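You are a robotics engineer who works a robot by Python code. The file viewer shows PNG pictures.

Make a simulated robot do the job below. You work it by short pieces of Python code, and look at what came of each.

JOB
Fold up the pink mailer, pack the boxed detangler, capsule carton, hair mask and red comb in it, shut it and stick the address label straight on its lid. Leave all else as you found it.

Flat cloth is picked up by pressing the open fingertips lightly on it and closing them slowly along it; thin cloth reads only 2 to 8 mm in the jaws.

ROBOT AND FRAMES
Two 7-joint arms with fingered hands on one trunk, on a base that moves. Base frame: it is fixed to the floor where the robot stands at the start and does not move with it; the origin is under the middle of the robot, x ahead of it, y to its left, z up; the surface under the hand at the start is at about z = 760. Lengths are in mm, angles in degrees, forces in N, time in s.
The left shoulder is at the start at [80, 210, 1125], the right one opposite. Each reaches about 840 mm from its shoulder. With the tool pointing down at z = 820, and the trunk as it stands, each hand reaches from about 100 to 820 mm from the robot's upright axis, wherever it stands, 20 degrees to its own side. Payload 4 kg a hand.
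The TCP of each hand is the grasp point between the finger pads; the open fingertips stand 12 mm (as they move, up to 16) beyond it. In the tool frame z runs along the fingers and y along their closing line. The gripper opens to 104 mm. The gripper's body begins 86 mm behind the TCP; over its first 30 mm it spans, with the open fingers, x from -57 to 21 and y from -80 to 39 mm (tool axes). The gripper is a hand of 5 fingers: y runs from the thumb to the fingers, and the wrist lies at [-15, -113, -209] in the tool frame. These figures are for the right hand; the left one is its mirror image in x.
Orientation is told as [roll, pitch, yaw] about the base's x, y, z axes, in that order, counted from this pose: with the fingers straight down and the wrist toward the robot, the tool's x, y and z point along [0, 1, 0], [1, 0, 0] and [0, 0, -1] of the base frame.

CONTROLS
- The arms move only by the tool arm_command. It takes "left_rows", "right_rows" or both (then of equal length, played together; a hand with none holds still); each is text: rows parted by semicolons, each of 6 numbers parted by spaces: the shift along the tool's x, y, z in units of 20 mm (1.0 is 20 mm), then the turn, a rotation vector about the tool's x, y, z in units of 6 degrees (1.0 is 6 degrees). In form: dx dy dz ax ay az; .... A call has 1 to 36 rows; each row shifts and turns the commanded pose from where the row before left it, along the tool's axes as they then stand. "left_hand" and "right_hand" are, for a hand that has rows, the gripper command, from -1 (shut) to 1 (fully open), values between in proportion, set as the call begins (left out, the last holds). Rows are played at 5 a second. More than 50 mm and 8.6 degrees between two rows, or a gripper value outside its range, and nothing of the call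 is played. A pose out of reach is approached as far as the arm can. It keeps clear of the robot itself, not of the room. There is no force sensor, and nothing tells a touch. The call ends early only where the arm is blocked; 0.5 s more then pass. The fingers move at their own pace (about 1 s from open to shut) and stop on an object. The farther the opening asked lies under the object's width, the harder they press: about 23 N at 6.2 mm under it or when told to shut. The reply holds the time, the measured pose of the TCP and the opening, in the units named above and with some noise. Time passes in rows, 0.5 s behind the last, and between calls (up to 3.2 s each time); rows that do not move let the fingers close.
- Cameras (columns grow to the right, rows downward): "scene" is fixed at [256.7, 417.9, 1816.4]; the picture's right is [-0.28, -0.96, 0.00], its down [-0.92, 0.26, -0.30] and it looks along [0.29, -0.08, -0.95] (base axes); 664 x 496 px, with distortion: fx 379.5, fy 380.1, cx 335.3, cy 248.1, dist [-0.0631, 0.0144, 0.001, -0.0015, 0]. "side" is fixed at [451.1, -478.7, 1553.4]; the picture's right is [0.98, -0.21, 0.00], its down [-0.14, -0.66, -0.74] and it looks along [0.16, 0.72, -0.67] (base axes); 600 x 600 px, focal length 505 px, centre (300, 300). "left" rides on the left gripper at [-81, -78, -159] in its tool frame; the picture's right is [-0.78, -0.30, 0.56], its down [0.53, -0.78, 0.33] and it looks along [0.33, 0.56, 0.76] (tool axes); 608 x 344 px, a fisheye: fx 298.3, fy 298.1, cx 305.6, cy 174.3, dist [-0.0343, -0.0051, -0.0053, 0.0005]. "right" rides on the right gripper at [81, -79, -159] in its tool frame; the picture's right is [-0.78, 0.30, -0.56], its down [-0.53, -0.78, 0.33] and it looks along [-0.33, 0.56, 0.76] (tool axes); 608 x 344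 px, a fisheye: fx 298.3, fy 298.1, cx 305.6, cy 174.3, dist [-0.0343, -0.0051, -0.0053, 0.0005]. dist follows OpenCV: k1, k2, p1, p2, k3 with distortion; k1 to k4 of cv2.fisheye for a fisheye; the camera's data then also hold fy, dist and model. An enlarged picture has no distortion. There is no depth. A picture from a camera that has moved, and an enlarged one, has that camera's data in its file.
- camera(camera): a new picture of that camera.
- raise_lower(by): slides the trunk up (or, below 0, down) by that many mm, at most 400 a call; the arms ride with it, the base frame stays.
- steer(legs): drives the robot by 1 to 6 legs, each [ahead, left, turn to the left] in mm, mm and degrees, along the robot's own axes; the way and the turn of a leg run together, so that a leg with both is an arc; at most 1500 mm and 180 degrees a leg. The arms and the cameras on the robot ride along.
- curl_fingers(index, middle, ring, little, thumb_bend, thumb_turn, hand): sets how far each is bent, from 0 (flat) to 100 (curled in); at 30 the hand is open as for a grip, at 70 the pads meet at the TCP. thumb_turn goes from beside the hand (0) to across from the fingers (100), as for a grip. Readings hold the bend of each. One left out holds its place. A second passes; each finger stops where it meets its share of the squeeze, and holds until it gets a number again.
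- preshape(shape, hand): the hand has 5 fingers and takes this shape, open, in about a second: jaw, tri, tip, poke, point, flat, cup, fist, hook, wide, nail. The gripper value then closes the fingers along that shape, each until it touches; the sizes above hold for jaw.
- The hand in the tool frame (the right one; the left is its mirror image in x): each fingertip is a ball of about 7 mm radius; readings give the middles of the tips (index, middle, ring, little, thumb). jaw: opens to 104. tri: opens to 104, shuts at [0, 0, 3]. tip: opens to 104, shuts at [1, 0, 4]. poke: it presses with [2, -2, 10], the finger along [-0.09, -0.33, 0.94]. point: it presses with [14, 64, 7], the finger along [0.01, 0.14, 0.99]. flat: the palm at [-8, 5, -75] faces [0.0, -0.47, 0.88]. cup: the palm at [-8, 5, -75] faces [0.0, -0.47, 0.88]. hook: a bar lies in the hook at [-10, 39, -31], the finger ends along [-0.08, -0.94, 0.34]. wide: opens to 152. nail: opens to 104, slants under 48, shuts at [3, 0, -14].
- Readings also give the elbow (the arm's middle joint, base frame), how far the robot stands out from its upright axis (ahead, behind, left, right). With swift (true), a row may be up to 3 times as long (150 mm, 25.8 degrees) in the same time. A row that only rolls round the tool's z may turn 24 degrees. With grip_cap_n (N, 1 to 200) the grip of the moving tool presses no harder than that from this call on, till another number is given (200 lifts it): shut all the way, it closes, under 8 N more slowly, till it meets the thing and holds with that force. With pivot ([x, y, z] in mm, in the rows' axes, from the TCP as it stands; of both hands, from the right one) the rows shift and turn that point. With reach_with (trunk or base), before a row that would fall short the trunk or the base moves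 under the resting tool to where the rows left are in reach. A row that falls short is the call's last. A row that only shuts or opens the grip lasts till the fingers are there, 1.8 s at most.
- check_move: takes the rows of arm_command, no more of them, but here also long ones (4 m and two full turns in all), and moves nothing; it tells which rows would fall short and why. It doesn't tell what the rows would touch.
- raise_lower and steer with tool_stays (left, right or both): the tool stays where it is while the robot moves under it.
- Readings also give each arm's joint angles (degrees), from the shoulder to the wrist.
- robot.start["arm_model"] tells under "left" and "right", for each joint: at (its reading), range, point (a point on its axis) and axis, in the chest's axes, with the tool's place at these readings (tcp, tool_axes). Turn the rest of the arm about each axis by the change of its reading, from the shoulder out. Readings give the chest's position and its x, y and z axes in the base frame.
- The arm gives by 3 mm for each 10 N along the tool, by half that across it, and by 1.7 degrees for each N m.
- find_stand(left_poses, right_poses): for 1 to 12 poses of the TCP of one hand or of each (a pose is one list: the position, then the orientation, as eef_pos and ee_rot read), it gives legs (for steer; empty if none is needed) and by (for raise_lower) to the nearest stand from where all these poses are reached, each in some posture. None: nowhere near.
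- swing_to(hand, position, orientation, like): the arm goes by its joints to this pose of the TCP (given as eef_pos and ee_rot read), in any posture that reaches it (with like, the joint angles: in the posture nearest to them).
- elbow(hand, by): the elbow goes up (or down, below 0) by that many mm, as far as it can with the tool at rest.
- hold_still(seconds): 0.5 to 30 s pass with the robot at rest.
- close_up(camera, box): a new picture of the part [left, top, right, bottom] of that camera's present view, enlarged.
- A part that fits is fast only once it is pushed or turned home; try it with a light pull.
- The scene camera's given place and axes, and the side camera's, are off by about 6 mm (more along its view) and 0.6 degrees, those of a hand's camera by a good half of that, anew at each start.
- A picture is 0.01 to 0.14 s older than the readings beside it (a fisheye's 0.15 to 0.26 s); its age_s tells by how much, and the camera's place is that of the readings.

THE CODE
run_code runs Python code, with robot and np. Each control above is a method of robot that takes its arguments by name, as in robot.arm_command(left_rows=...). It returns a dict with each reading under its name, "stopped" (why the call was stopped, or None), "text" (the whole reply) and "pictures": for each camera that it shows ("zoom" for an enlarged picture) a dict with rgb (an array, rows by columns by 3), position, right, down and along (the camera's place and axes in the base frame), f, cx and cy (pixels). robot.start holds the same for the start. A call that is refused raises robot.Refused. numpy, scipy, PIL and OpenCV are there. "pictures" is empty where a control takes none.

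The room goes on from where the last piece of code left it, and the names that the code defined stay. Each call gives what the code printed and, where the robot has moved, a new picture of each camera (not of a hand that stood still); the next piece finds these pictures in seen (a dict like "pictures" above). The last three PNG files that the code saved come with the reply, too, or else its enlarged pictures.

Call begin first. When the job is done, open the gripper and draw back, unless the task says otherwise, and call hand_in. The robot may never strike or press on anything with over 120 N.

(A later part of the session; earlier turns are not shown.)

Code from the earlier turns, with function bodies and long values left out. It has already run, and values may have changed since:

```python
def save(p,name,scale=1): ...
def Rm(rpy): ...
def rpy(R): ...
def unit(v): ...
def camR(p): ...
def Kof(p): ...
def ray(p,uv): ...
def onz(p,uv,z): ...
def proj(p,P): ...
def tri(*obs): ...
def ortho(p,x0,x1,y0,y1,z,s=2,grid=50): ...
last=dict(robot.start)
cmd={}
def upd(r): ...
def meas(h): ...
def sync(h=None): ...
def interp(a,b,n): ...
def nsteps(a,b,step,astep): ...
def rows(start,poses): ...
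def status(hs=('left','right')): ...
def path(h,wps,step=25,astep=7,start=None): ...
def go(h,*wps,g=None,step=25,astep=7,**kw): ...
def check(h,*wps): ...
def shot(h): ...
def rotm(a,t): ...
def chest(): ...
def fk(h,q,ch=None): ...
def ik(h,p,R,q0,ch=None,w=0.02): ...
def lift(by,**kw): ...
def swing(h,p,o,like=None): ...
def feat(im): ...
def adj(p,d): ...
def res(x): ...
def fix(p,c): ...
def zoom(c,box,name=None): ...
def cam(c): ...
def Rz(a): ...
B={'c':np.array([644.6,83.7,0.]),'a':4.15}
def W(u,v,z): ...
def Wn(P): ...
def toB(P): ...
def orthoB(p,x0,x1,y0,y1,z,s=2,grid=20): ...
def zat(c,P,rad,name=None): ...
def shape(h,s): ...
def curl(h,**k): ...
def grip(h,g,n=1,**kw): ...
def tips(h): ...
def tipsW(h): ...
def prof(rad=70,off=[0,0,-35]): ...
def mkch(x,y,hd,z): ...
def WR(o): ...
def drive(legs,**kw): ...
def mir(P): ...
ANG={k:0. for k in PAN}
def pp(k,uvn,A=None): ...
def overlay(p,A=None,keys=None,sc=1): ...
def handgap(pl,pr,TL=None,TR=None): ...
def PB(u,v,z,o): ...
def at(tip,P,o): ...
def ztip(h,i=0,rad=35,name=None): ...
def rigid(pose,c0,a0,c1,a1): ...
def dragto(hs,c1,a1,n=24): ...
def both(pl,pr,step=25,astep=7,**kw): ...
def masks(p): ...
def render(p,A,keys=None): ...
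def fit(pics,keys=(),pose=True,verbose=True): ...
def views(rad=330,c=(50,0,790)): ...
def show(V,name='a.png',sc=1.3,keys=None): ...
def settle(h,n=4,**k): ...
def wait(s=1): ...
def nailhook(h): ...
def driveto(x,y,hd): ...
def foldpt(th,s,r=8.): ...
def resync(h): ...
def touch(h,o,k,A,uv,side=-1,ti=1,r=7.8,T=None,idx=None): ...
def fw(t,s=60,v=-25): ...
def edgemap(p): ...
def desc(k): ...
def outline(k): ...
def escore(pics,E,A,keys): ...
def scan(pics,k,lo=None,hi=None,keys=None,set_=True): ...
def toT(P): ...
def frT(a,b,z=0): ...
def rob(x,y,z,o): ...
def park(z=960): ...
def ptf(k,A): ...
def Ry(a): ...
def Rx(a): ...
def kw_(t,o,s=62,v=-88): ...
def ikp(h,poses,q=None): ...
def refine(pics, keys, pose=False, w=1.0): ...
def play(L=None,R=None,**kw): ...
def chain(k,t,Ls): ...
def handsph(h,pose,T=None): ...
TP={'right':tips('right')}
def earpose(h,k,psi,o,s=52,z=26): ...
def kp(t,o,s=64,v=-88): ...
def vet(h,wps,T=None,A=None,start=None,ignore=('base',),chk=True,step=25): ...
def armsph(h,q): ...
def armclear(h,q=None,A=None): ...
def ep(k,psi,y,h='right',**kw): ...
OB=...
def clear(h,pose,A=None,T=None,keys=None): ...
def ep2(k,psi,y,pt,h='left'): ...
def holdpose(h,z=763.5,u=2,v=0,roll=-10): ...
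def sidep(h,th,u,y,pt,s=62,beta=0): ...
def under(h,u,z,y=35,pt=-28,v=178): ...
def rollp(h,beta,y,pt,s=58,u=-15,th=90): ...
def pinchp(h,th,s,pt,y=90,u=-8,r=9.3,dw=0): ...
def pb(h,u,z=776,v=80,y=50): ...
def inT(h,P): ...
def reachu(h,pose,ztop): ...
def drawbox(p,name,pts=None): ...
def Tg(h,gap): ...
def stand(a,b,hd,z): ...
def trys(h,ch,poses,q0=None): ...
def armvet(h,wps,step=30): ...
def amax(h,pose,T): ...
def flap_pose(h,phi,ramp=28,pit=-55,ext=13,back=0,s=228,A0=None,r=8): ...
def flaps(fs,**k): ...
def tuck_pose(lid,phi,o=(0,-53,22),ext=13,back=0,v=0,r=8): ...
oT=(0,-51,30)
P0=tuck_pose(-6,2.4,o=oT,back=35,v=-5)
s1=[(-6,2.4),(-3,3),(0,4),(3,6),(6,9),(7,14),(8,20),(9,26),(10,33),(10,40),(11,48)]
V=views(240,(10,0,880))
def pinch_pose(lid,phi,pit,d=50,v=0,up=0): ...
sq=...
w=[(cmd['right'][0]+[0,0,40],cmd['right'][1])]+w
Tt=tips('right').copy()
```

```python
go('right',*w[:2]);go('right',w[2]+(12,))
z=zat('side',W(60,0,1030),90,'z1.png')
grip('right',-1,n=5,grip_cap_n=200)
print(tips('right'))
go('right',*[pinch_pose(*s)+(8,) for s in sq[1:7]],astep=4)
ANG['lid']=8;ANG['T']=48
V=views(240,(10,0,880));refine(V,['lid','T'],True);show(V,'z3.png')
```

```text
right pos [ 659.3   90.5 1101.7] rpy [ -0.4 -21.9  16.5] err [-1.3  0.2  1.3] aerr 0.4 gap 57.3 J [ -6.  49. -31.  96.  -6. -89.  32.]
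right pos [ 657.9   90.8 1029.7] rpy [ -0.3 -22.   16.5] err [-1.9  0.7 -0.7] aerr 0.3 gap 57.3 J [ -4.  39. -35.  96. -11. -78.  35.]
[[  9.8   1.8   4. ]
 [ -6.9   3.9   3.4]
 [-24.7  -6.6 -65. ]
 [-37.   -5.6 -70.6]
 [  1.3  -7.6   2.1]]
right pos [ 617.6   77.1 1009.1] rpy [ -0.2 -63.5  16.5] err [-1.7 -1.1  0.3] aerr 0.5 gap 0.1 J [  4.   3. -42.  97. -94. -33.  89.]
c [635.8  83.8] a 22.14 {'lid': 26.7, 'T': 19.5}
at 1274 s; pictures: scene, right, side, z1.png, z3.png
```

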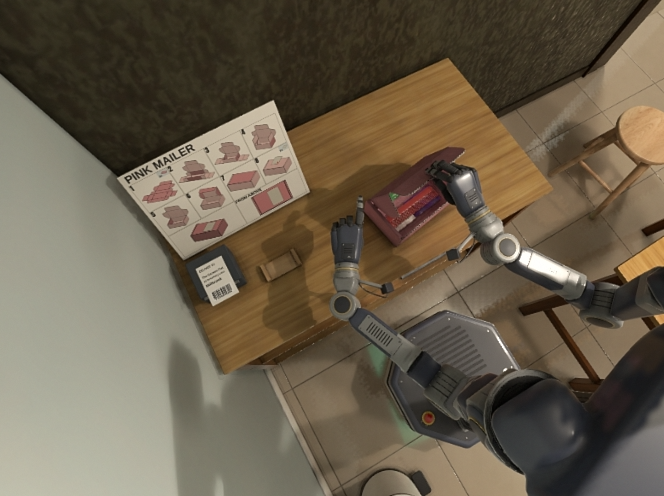

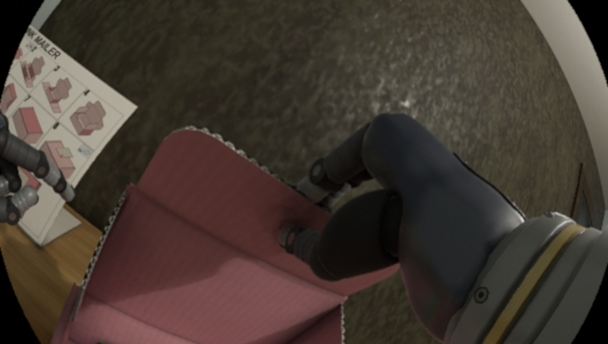

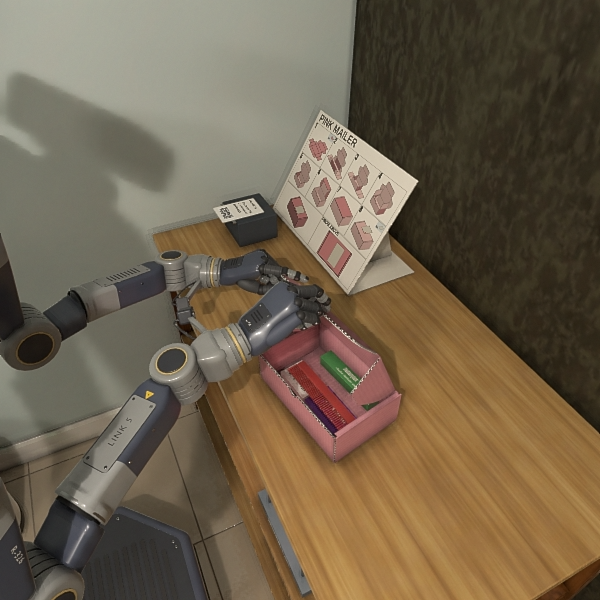

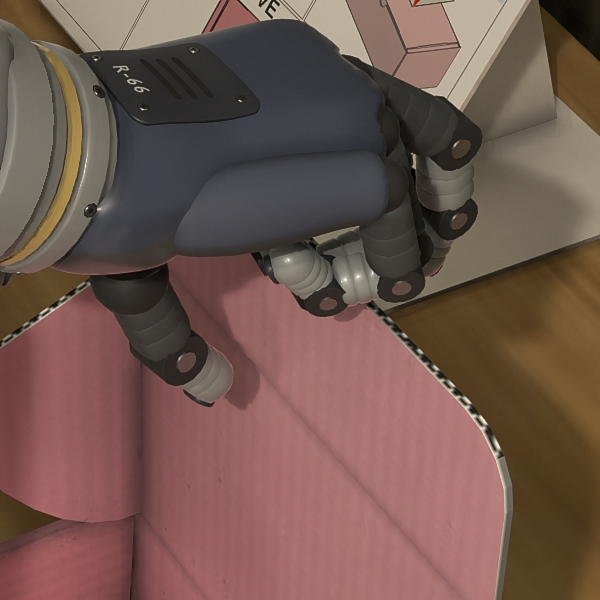

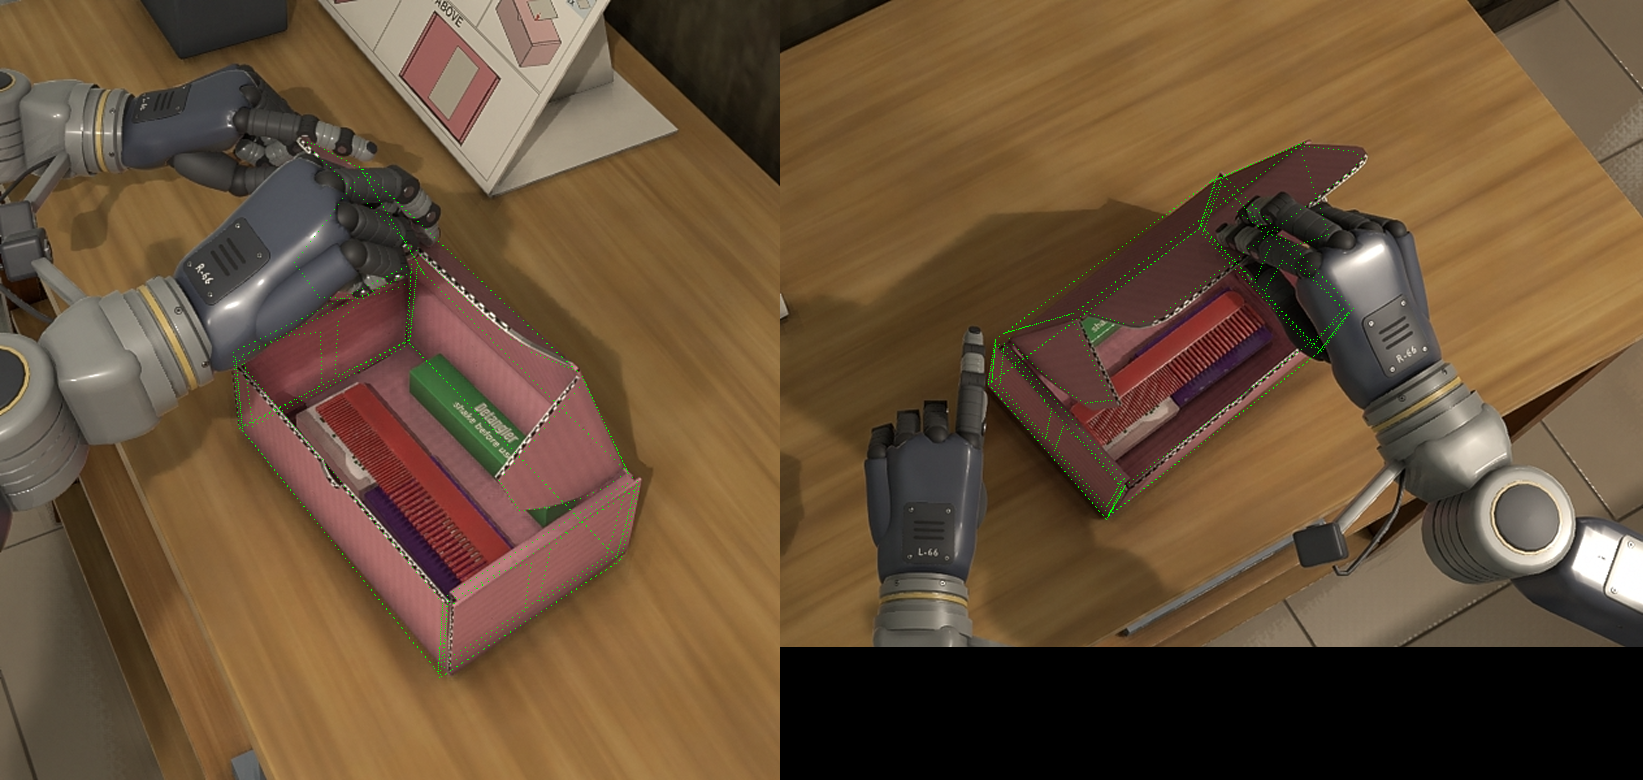

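```python
grip('right',0.3,n=3)
p0,R0_=cmd['right']
go('right',(p0+R0_@[0,15,-50],None,12),(p0+R0_@[0,30,-70]+[0,-40,20],None))
ANG['lid']=10;ANG['T']=5
V=views(240,(10,0,880));refine(V,['lid','T'],True);show(V,'z3.png')
def stop_pose(du=0,v=-10,z=792,pit=-30,yaw=-93):
    return at(TP['left'][0],(82.5+du,v,z),(0,pit,yaw))
for pit in(-20,-30,-40):
    P=stop_pose(pit=pit);print(pit,clear('left',P));ikp('left',[P]); c,r=handsph('left',P);c=toB(c);print(np.c_[c,r][[0,3,5,9,20,25,28,33,61,64,69]].round())
```

```text
right pos [ 570.4   25.2 1085.4] rpy [ -0.4 -63.7  16.7] err [-1.1  1.  -1. ] aerr 0.4 gap 66.8 J [  5.  -8. -38. 120. -74. -27.  61.]
c [636.1  84.2] a 23.27 {'lid': 11.1, 'T': -0.5}
-20 {'table': 25.5, 'K': (-4.2, 67), 'lid': (0.7, 27), 'KL': (5.2, 62), 'SL': (8.8, 61), 'ML': (10.0, 62), 'IL': (10.0, 62), 'WL': (1.9, 62)}
   [   3.   59.   -8.    4.   70.  -64. -112.] 26.6
[[120. 154. 883.  42.]
 [124. 225. 928.  42.]
 [ 97. 115. 865.  17.]
 [ 94.  59. 858.  17.]
 [ 23. 192. 903.  26.]
 [ 89.  50. 856.   9.]
 [ 85.  13. 827.   9.]
 [ 83. -10. 792.   7.]
 [ 95. 110. 848.  14.]
 [ 86.  83. 819.  14.]
 [ 82.  29. 806.   8.]]
-30 {'table': 22.4, 'K': (-3.7, 67), 'lid': (1.7, 9), 'KL': (3.2, 62), 'SL': (6.0, 62), 'ML': (10.4, 6), 'IL': (9.5, 62), 'WL': (4.3, 7)}
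   [   4.   55.   -3.    4.   75.  -65. -119.] 39.0
[[121. 167. 852.  42.]
 [125. 245. 885.  42.]
 [ 98. 125. 842.  17.]
 [ 95.  69. 845.  17.]
 [ 24. 208. 866.  26.]
 [ 89.  60. 845.   9.]
 [ 86.  19. 823.   9.]
 [ 83. -10. 793.   7.]
 [ 95. 118. 826.  14.]
 [ 86.  86. 803.  14.]
 [ 82.  31. 799.   8.]]
-40 {'table': 10.0, 'base': (11.6, 67), 'K': (-3.2, 67), 'lid': (2.9, 9), 'KL': (3.6, 62), 'SL': (5.1, 62), 'IL': (10.3, 62), 'WL': (8.5, 7)}
   [   4.   52.    2.    4.   80.  -66. -125.] 53.8
[[121. 175. 820.  42.]
 [126. 257. 839.  42.]
 [ 98. 132. 818.  17.]
 [ 95.  77. 830.  17.]
 [ 24. 218. 828.  26.]
 [ 90.  68. 832.   9.]
 [ 86.  23. 817.   9.]
 [ 83. -10. 793.   7.]
 [ 96. 122. 803.  14.]
 [ 86.  86. 786.  14.]
 [ 82.  32. 792.   8.]]
at 1279 s; pictures: scene, right, side, z3.png
```

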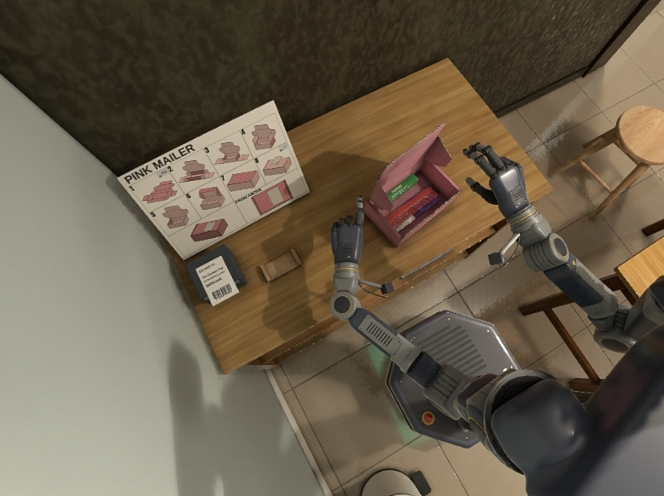

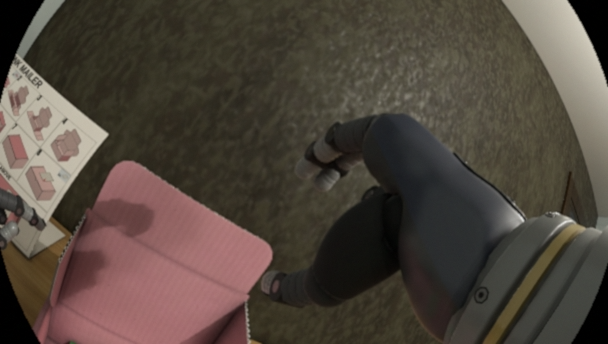

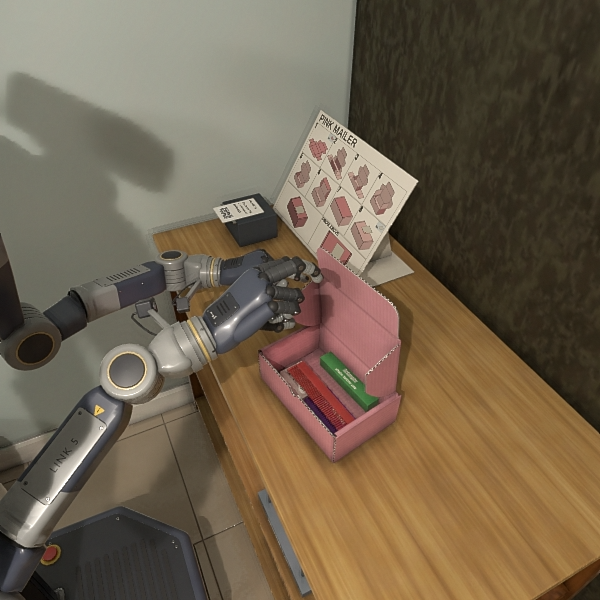

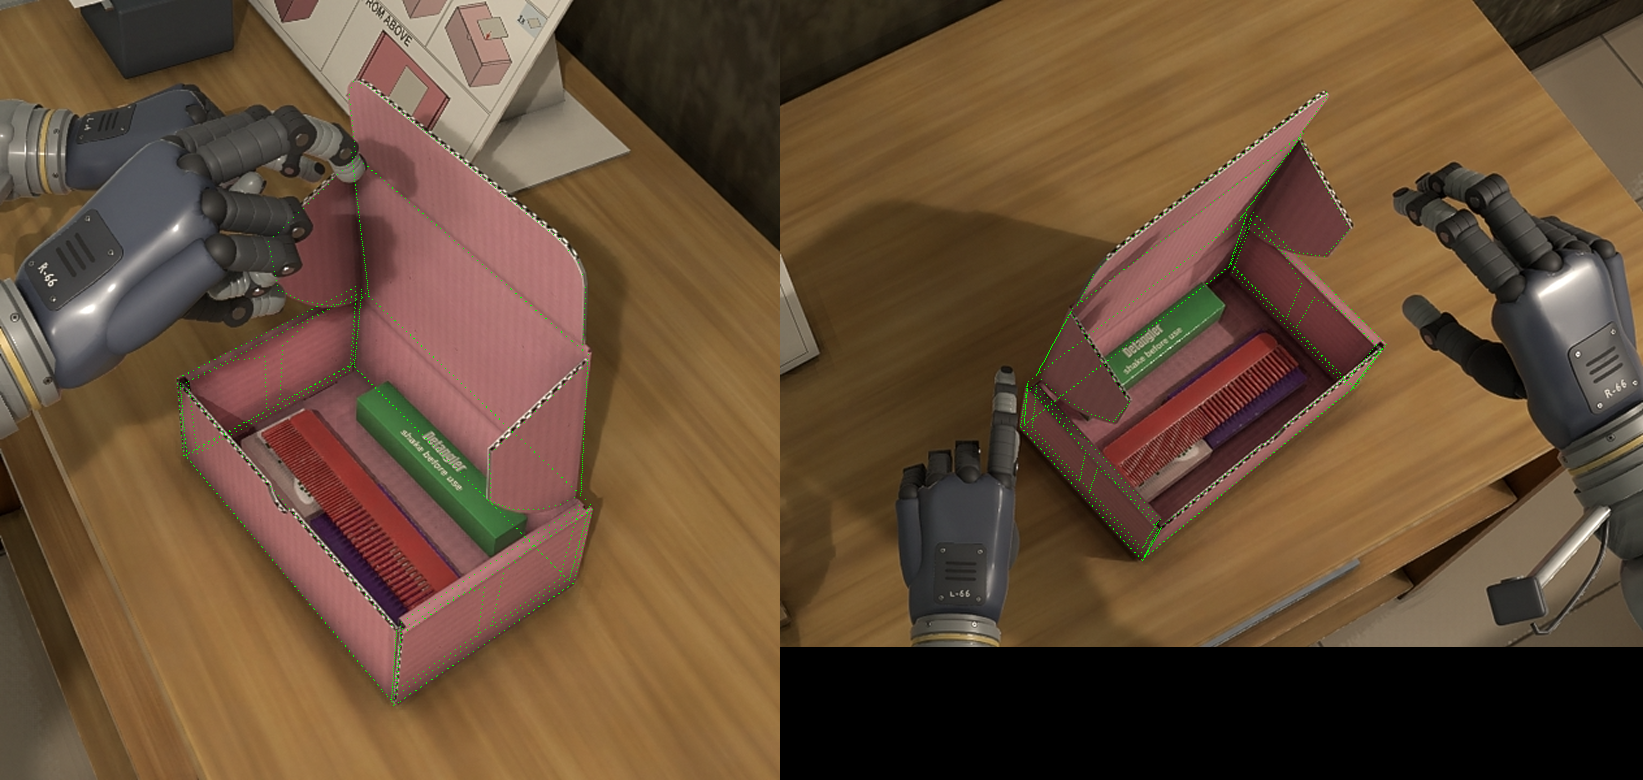

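```python
def push_pose(lid,phi,o=(0,-40,15),d=45,v=0,r=7.8):
    A=dict(ANG,lid=lid,T=phi);return at(TP['right'][0],pp('T',(290+d,v,-r),A),o)
for l,f in((20,70),(45,100),(58,107),(62,107),(66,107),(70,104)):
    A=dict(ANG,lid=l,T=f);print(l,f,pp('T',(362,0),A).round(1),clear('right',push_pose(l,f),A),round(handgap(stop_pose(pit=-25,yaw=-97),push_pose(l,f))))
for s in[(-345,500,8,1180),(-345,470,5,1150),(-360,540,5,1150)]:
    print(s);ch=stand(*s)
    trys('left',ch,[stop_pose(pit=-25,yaw=-97,du=30),stop_pose(pit=-25,yaw=-97)])
    trys('right',ch,[pinch_pose(11,0,-22,up=60),pinch_pose(11,0,-22),pinch_pose(11,48,-64),pinch_pose(16,100,-86)])
    trys('right',ch,[push_pose(20,70),push_pose(62,107)])
print(clear('left',stop_pose(pit=-25,yaw=-97)))
```

```text
20 70 [-37.6   0.  975.2] {'table': 143.6, 'T': (-5.9, 41)} 157
45 100 [-62.2   0.  884.7] {'table': 72.7, 'T': (-4.9, 42)} 151
58 107 [-60.9   0.  849.2] {'table': 39.2, 'T': (1.6, 42)} 147
62 107 [-61.3   0.  839.6] {'table': 29.6, 'F': (4.7, 33), 'T': (2.9, 42)} 147
66 107 [-61.1   0.  830. ] {'table': 19.8, 'F': (-4.6, 42), 'T': (4.2, 42)} 146
70 104 [-63.9   0.  821. ] {'table': 10.7, 'F': (-6.6, 42), 'T': (4.5, 42)} 147
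(-345, 500, 8, 1180)
    [   3.   61.   34.    4.   32.  -75. -112.] 5.3 elbow [ 425.  288. 1023.] [   5.  680. 1023.]
    [  -4.   52.   35.   22.   34.  -83. -107.] 0.0 elbow [401. 257. 985.] [-26. 655. 985.]
    [  8.  58. -42. 105.  15. -92.  32.] 0.0 elbow [ 477. -176. 1008.] [ -48.  216. 1008.]
    [ 10.  49. -46. 104.  10. -83.  31.] 0.0 elbow [ 446. -187.  971.] [-81. 212. 971.]
    [ 17.  -2. -44. 110. -56. -13.  51.] 0.1 elbow [ 203. -173.  881.] [-315.  280.  881.]
    [ 61. -20. -65.  86. -29.  46.  12.] 0.0 elbow [149. -86. 901.] [-348.  377.  901.]
    [ 30.  -8. -34. 121.  35. -47. -37.] 0.0 elbow [ 173. -151.  885.] [-339.  308.  885.]
    [ 29. -27. -20. 110.  67. -41. -83.] 0.0 elbow [  85. -116.  921.] [-417.  362.  921.]
(-345, 470, 5, 1150)
    [   6.   57.   29.   19.   37.  -86. -106.] 0.1 elbow [430. 256. 972.] [  2. 647. 972.]
    [   0.   48.   30.   36.   39.  -91. -101.] 0.0 elbow [402. 230. 937.] [-31. 629. 937.]
    [ -1.  66. -41.  98.  16. -94.  35.] 0.0 elbow [ 494. -183. 1013.] [ -33.  205. 1013.]
    [  1.  57. -46.  98.  11. -86.  36.] 0.0 elbow [ 471. -197.  974.] [-59. 197. 974.]
    [  7.   8. -47. 109. -56. -26.  55.] 0.1 elbow [ 256. -214.  851.] [-272.  229.  851.]
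    [   6.   -1.  -41.   88. -158.  -39.  153.] 0.1 elbow [ 208. -211.  850.] [-318.  242.  850.]
    [ 29.   1. -47. 122.  20. -48. -16.] 0.0 elbow [ 213. -208.  850.] [-313.  244.  850.]
    [ 16. -24. -23. 114.  51. -32. -63.] 0.0 elbow [  91. -180.  882.] [-426.  298.  882.]
(-360, 540, 5, 1150)
    [   2.   64.   34.    4.   32.  -74. -107.] 0.9 elbow [ 422.  307. 1006.] [   7.  699. 1006.]
    [  -6.   53.   36.   27.   34.  -83. -101.] 0.0 elbow [391. 269. 958.] [-33. 669. 958.]
    [  9.  64. -38. 100.  23. -90.  27.] 0.0 elbow [ 457. -165. 1003.] [ -65.  231. 1003.]
    [ 11.  54. -43. 100.  18. -82.  27.] 0.0 elbow [ 429. -173.  964.] [-94. 230. 964.]
    [ 15.   5. -37. 111. -18. -15.  19.] 0.0 elbow [ 204. -147.  850.] [-307.  305.  850.]
    [ 19.  -3. -38.  89.  -1.  36.  -1.] 0.0 elbow [ 163. -137.  851.] [-346.  324.  851.]
    [ 38.   4. -41. 120.  40. -54. -31.] 0.0 elbow [ 195. -147.  850.] [-317.  307.  850.]
    [ 38. -20. -25. 112.  61. -51. -74.] 0.0 elbow [ 93. -75. 874.] [-400.  400.  874.]
{'table': 25.5, 'K': (0.4, 67), 'lid': (4.3, 27), 'KL': (11.3, 62)}
at 1279 s; pictures: none, as the robot has not moved
```

```python
both(((540,330,900),Rm((0,-40,-30))),((540,-110,1080),Rm((0,-45,20))))
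P=frT(-350,490)
driveto(P[0],P[1],6)
lift(-80,tool_stays='both')
status()
SP=lambda du=0,dz=0,dv=0:stop_pose(pit=-25,yaw=-97,du=du,z=792+dz,v=-10+dv)
w=[SP(du=22,dz=70,dv=190),SP(du=22,dz=10,dv=100),SP(du=22),SP(du=4)]
vet('left',w);armvet('left',w)
def cardclear(h,q):
    c,r=armsph(h,q);return round(float((np.linalg.norm(c[:,None]-OB['card'][None],axis=2).min(1)-r).min()))
q=np.array(last['left_joint angles'])
for p_,R_ in w:
    q,e=ik('left',p_,R_,q);print(q.round(),cardclear('left',q))
```

```text
left pos [541.8 330.2 898.4] rpy [ -0.2 -39.9 -29.8] err [ 1.8  0.2 -1.6] aerr 0.2 gap 0.0 J [ 19.  15.  20.  81.  71. -83. -83.]
right pos [ 538.8 -109.6 1081.4] rpy [ -0.3 -45.1  20.2] err [-1.2  0.4  1.4] aerr 0.2 gap 66.7 J [ -6. -16.   9. 143.  16. -46. -11.]
None [123.4, 20.7, 5.9] [562.0, 270.0, 472.0, 280.0]
None [122.3, 21.9, 1225.0]
left pos [615.7 328.5 899.6] rpy [ -0.1 -39.9 -36. ] err [0. 0. 0.] aerr 0.0 gap 0.0 J [ 20.  16.  20.  83.  70. -84. -81.]
right pos [ 567.  -108.7 1081.1] rpy [ -0.3 -44.9  14. ] err [0. 0. 0.] aerr 0.0 gap 66.7 J [ -5. -14.   9. 144.  16. -50. -10.]
left 17 rows {'table': (25.5, 15, None), 'K': (4.4, 16, 67), 'lid': (8.1, 16, 27)} hands 360
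left hand would fall short: row 11, 15 (row 11: joint 4 at its end (1 is at the shoulder); short by 11.0 mm and 0.0 degrees; another posture of the arm reaches the last pose; with reach_with the robot looks for a place from which the rows are in reach)
arm {} ikerr 12.5 lowest over table 864 q [   7.   56.    9.    4.   58.  -73. -116.]
[  28.   57.    3.   17.   55.  -98. -114.] 138
[  18.   57.    5.    4.   57.  -82. -119.] 107
[   7.   57.    7.    4.   59.  -71. -116.] 101
[   7.   56.    7.    4.   59.  -73. -116.] 101
at 1284 s; pictures: scene, right, left, side
```

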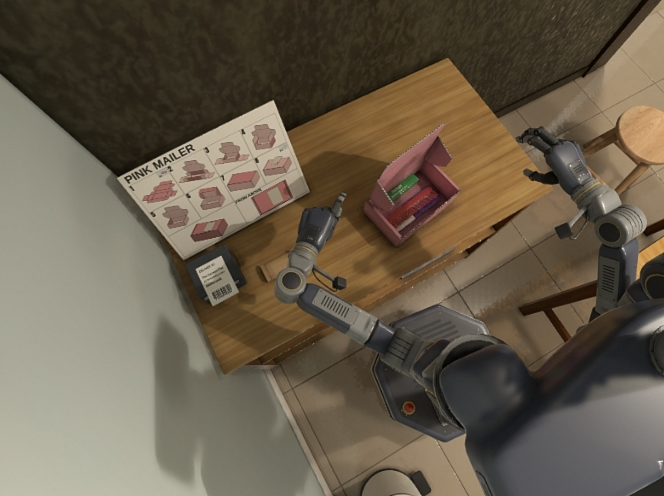

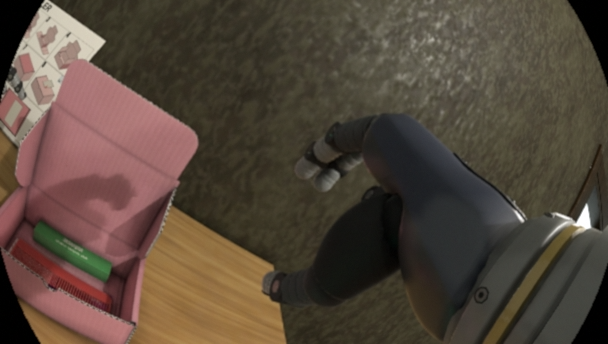

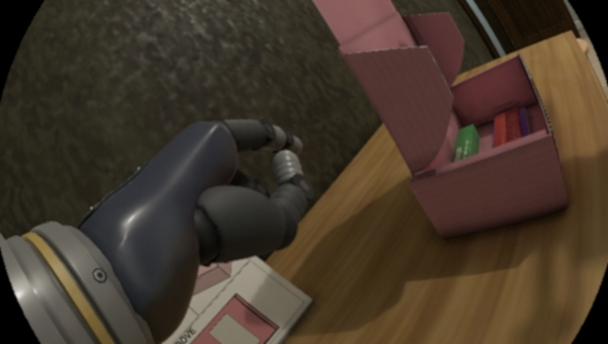

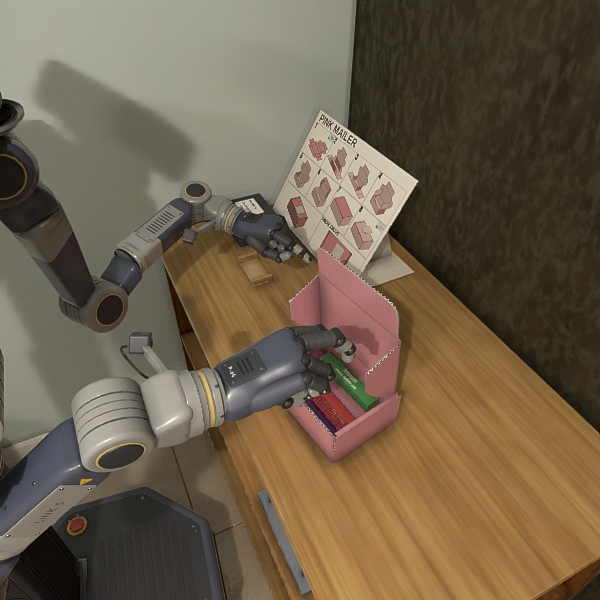

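```python
Pup=pinch_pose(11,0,-25,up=65)
w0=[((600,-20,1110),(0,-35,20)),Pup]
vet('right',w0)
go('right',*w0,g=0.1)
lift(-65,tool_stays='both')
vet('left',w);armvet('left',w)
```

```text
right 10 rows {'table': (289.4, 0, None)} hands 227
every row is in reach
right pos [ 668.6   97.1 1093.1] rpy [ -0.1 -25.1  23. ] err [-2.2 -2.  -0.1] aerr 0.3 gap 56.2 J [-24.  40.  -6. 105.  -8. -83.  10.]
None [122.6, 21.6, 1158.8]
left 17 rows {'table': (25.5, 15, None), 'K': (4.4, 16, 67), 'lid': (8.1, 16, 27)} hands 227
every row is in reach
arm {} ikerr 0.0 lowest over table 862 q [   6.   50.    5.   29.   59.  -83. -100.]
at 1288 s; pictures: scene, right, side
```

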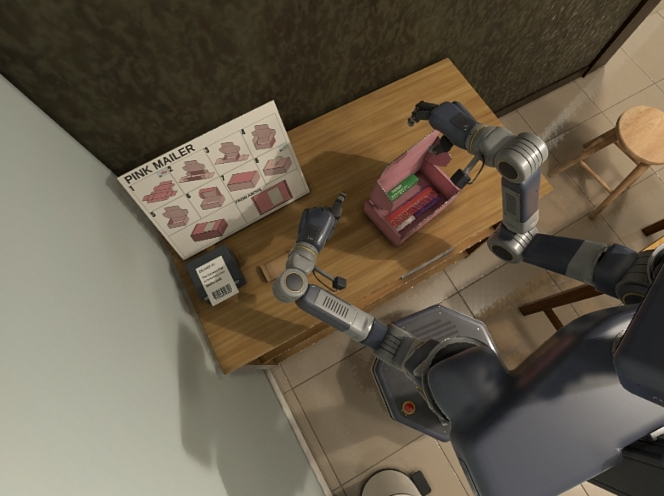

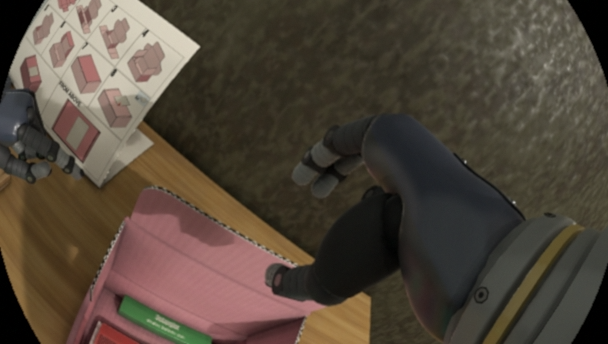

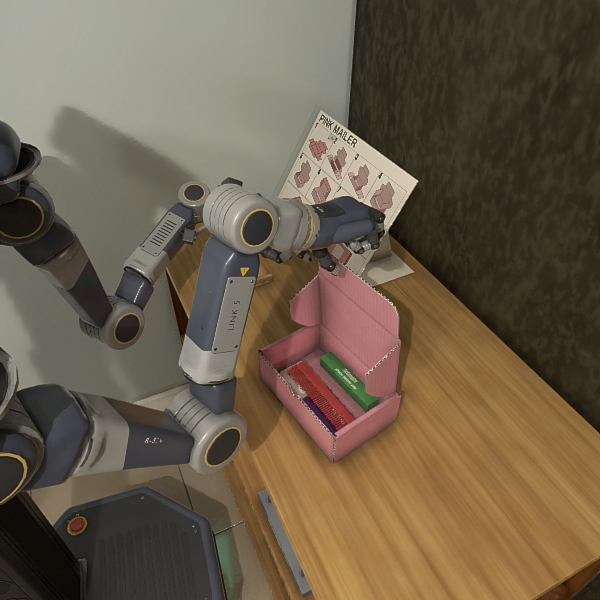

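```python
w=[SP(du=22,dz=70,dv=190),SP(du=22,dz=10,dv=100),SP(du=18,dv=-15),SP(du=-3,dv=-15)+(5,)]
vet('left',w)
go('left',*w)
V=views(240,(10,0,880));refine(V,['lid','T'],True);show(V,'z3.png')
print(toB(tipsW('left')).round(1))
z=zat('left',W(76,20,800),80,'z1.png')
```

```text
left 21 rows {'table': (25.5, 15, None), 'K': (-2.6, 20, 67), 'lid': (1.5, 20, 27), 'WL': (11.2, 20, 61)} hands 221
every row is in reach
left pos [716.6 150.  766.3] rpy [  0.3 -25.1 -74. ] err [-0.1 -0.9  1. ] aerr 0.3 gap 0.0 J [  4.  47.   7.  33.  58. -82. -98.]
c [636.1  84.5] a 23.27 {'lid': 11.1, 'T': -0.2}
[[ 79.  -26.4 793.6]
 [111.4  57.6 814.9]
 [129.1  59.5 819.3]
 [140.5  60.7 822.8]
 [ 81.   14.3 803.3]]
at 1292 s; pictures: scene, left, side, z3.png, z1.png
```

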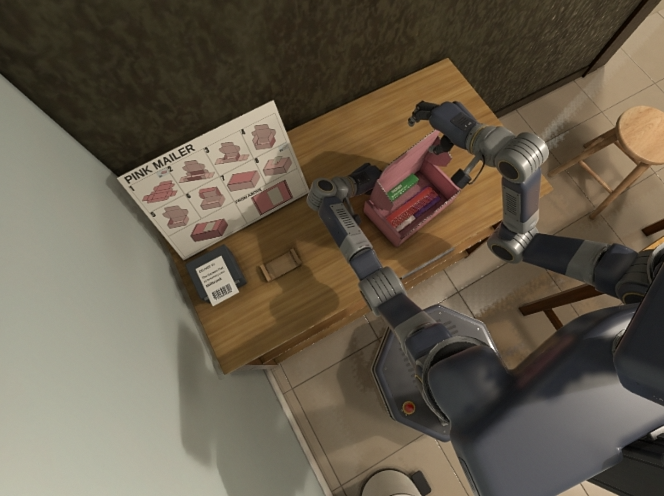

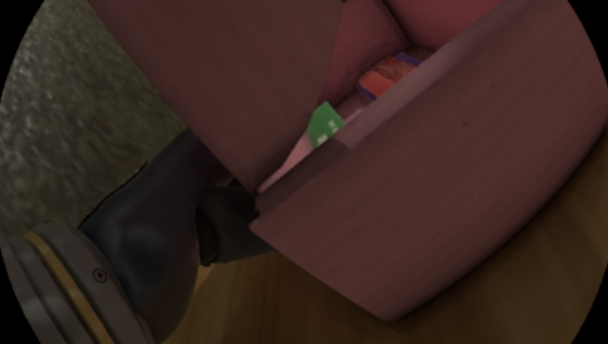

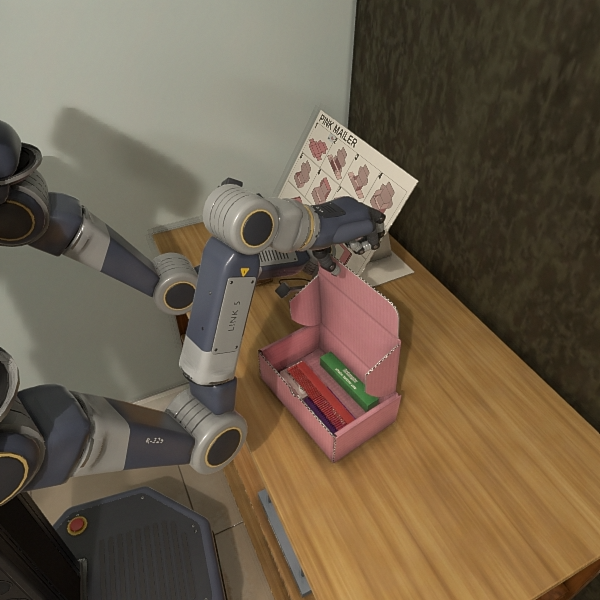

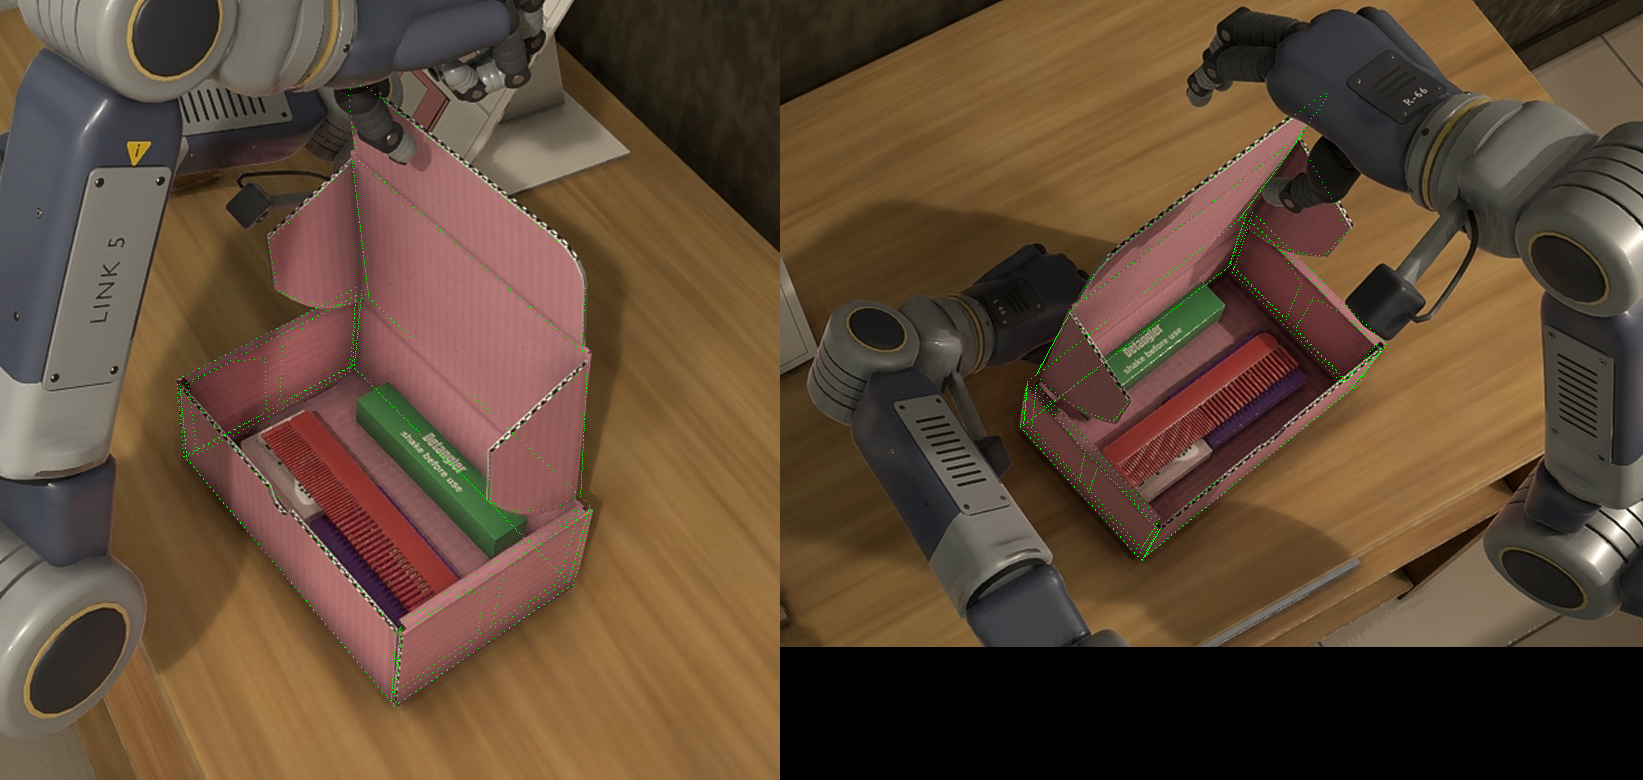

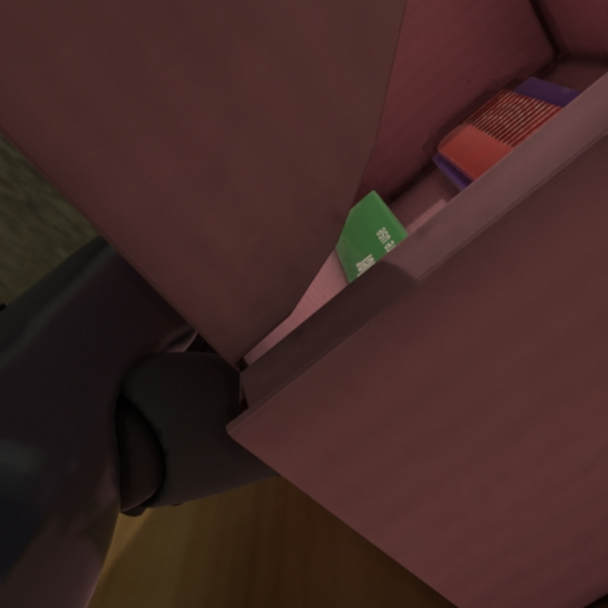

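```python
sq=[(11,0,-25),(11,4,-34),(10,10,-42),(10,18,-49),(10,28,-56),(10,40,-63),(11,54,-70),(12,68,-77),(14,82,-83),(16,94,-87),(18,102,-89)]
check('right',*[pinch_pose(*s,v=-5) for s in sq])
go('right',pinch_pose(*sq[0],v=-5)+(12,))
grip('right',-1,n=5,grip_cap_n=200)
go('right',*[pinch_pose(*s,v=-5)+(8,) for s in sq[1:7]],astep=4)
ANG['lid']=11;ANG['T']=54
V=views(240,(10,0,880));refine(V,['lid','T'],True);show(V,'z3.png')
```

```text
every row is in reach
right fingertips at the last pose, as now bent (base frame): [[632.0, 85.0, 987.0], [639.0, 69.0, 987.0], [590.0, 30.0, 945.0], [588.0, 18.0, 944.0], [633.0, 76.0, 915.0]]
right pos [ 679.8   98.2 1028.3] rpy [ -0.1 -25.1  23.5] err [-1.7 -0.4 -0.6] aerr 0.2 gap 56.2 J [-23.  40.  -6. 103.  -7. -82.   9.]
right pos [ 645.    81.1 1007. ] rpy [  0.9 -70.5  22.8] err [-1.  -2.2  6. ] aerr 0.7 gap 0.1 J [-31.   0.   1. 107. -92. -12.  88.]
c [637.6  84.2] a 24.57 {'lid': 14.3, 'T': 43.5}
at 1301 s; pictures: scene, right, left, side, z3.png
```

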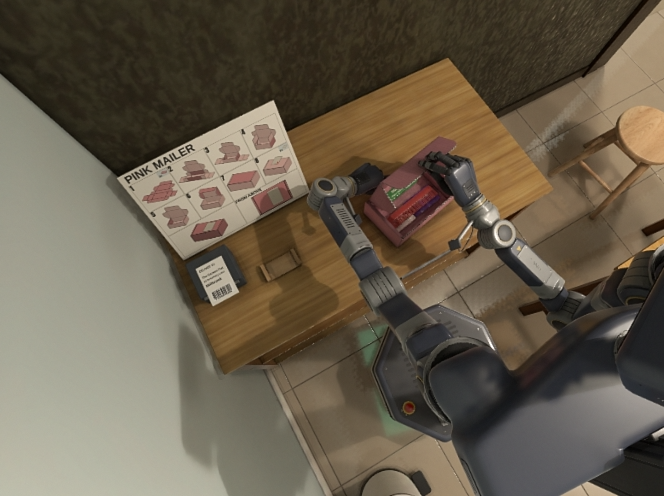

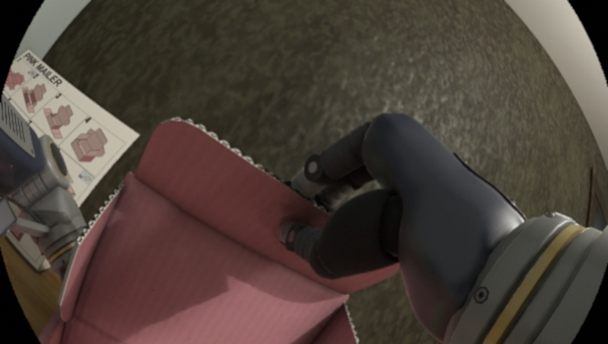

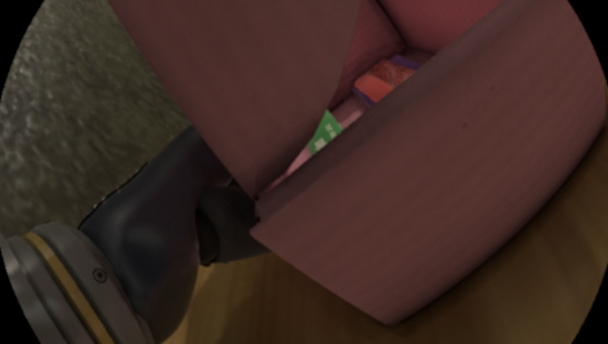

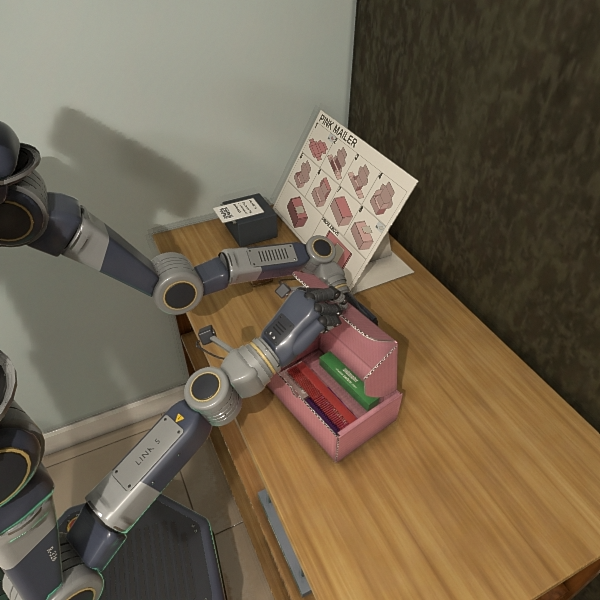

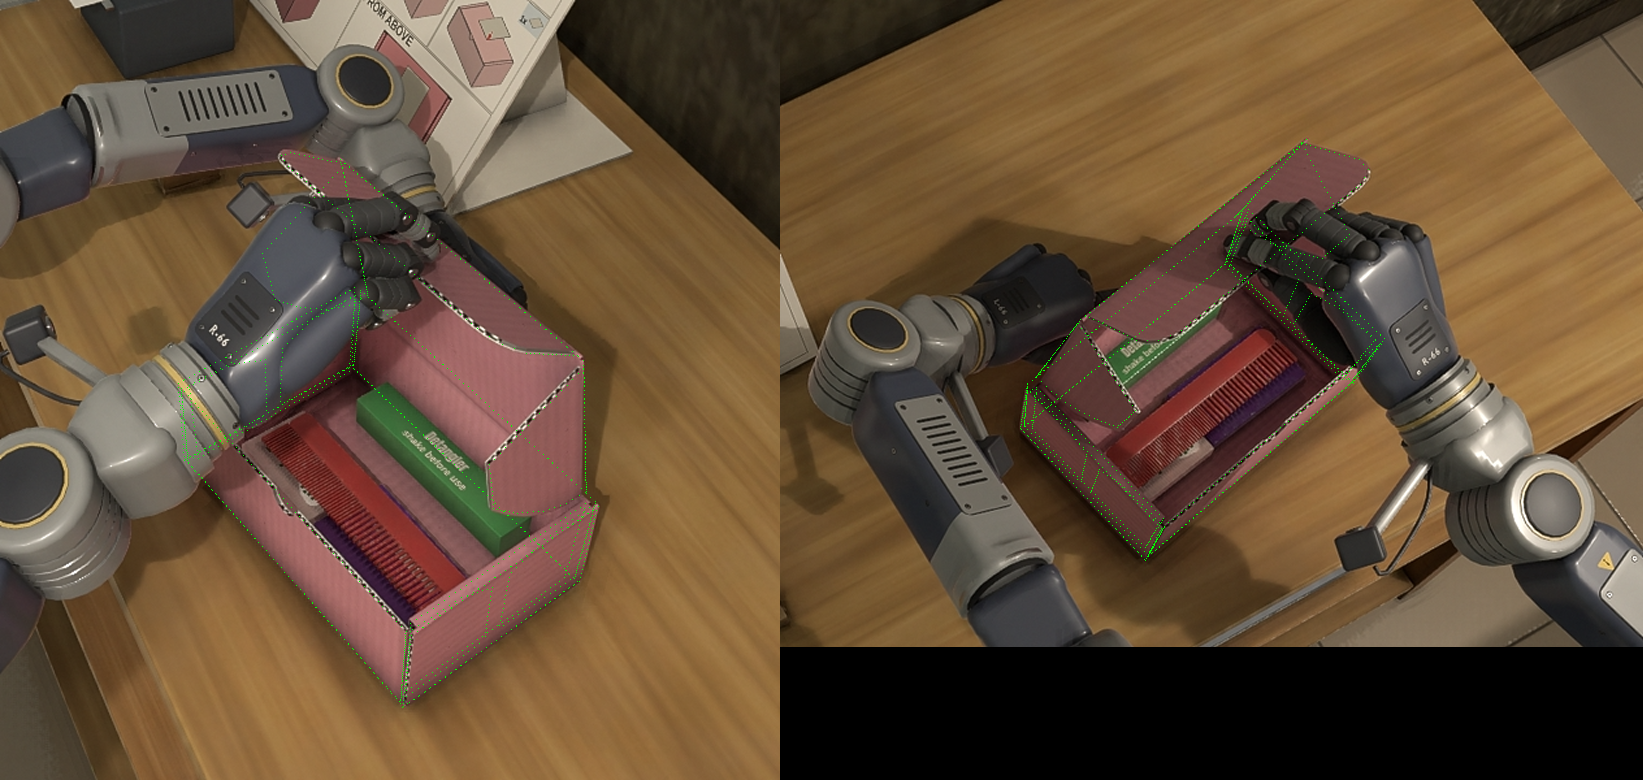

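```python
Bs=dict(B);B['a']=23.3
ps=[pinch_pose(*s,v=-5)+(8,) for s in [(12,68,-77),(14,82,-83),(16,94,-87),(18,105,-90)]]
B.update(Bs)
print([clear('right',p[:2],dict(ANG,lid=18,T=100)) for p in ps[-1:]]);check('right',*ps)
go('right',*ps,astep=4)
ANG['lid']=19;ANG['T']=98
V=views(240,(10,0,880));refine(V,['lid','T'],True);show(V,'z3.png')
```

```text
[{'table': 33.0, 'T': (-6.5, 42)}]
every row is in reach
right fingertips at the last pose, as now bent (base frame): [[632.0, 89.0, 952.0], [641.0, 69.0, 952.0], [584.0, 27.0, 944.0], [583.0, 13.0, 942.0], [635.0, 77.0, 940.0]]
right pos [628.7  74.8 958.1] rpy [ 177.1  -88.2 -153.1] err [-4.4 -1.9 10.1] aerr 1.9 gap 0.1 J [  50.   22. -105.   83. -128.  -60.  142.]
c [638.3  86.5] a 24.02 {'lid': 19.0, 'T': 89.8}
at 1305 s; pictures: scene, right, side, z3.png
```

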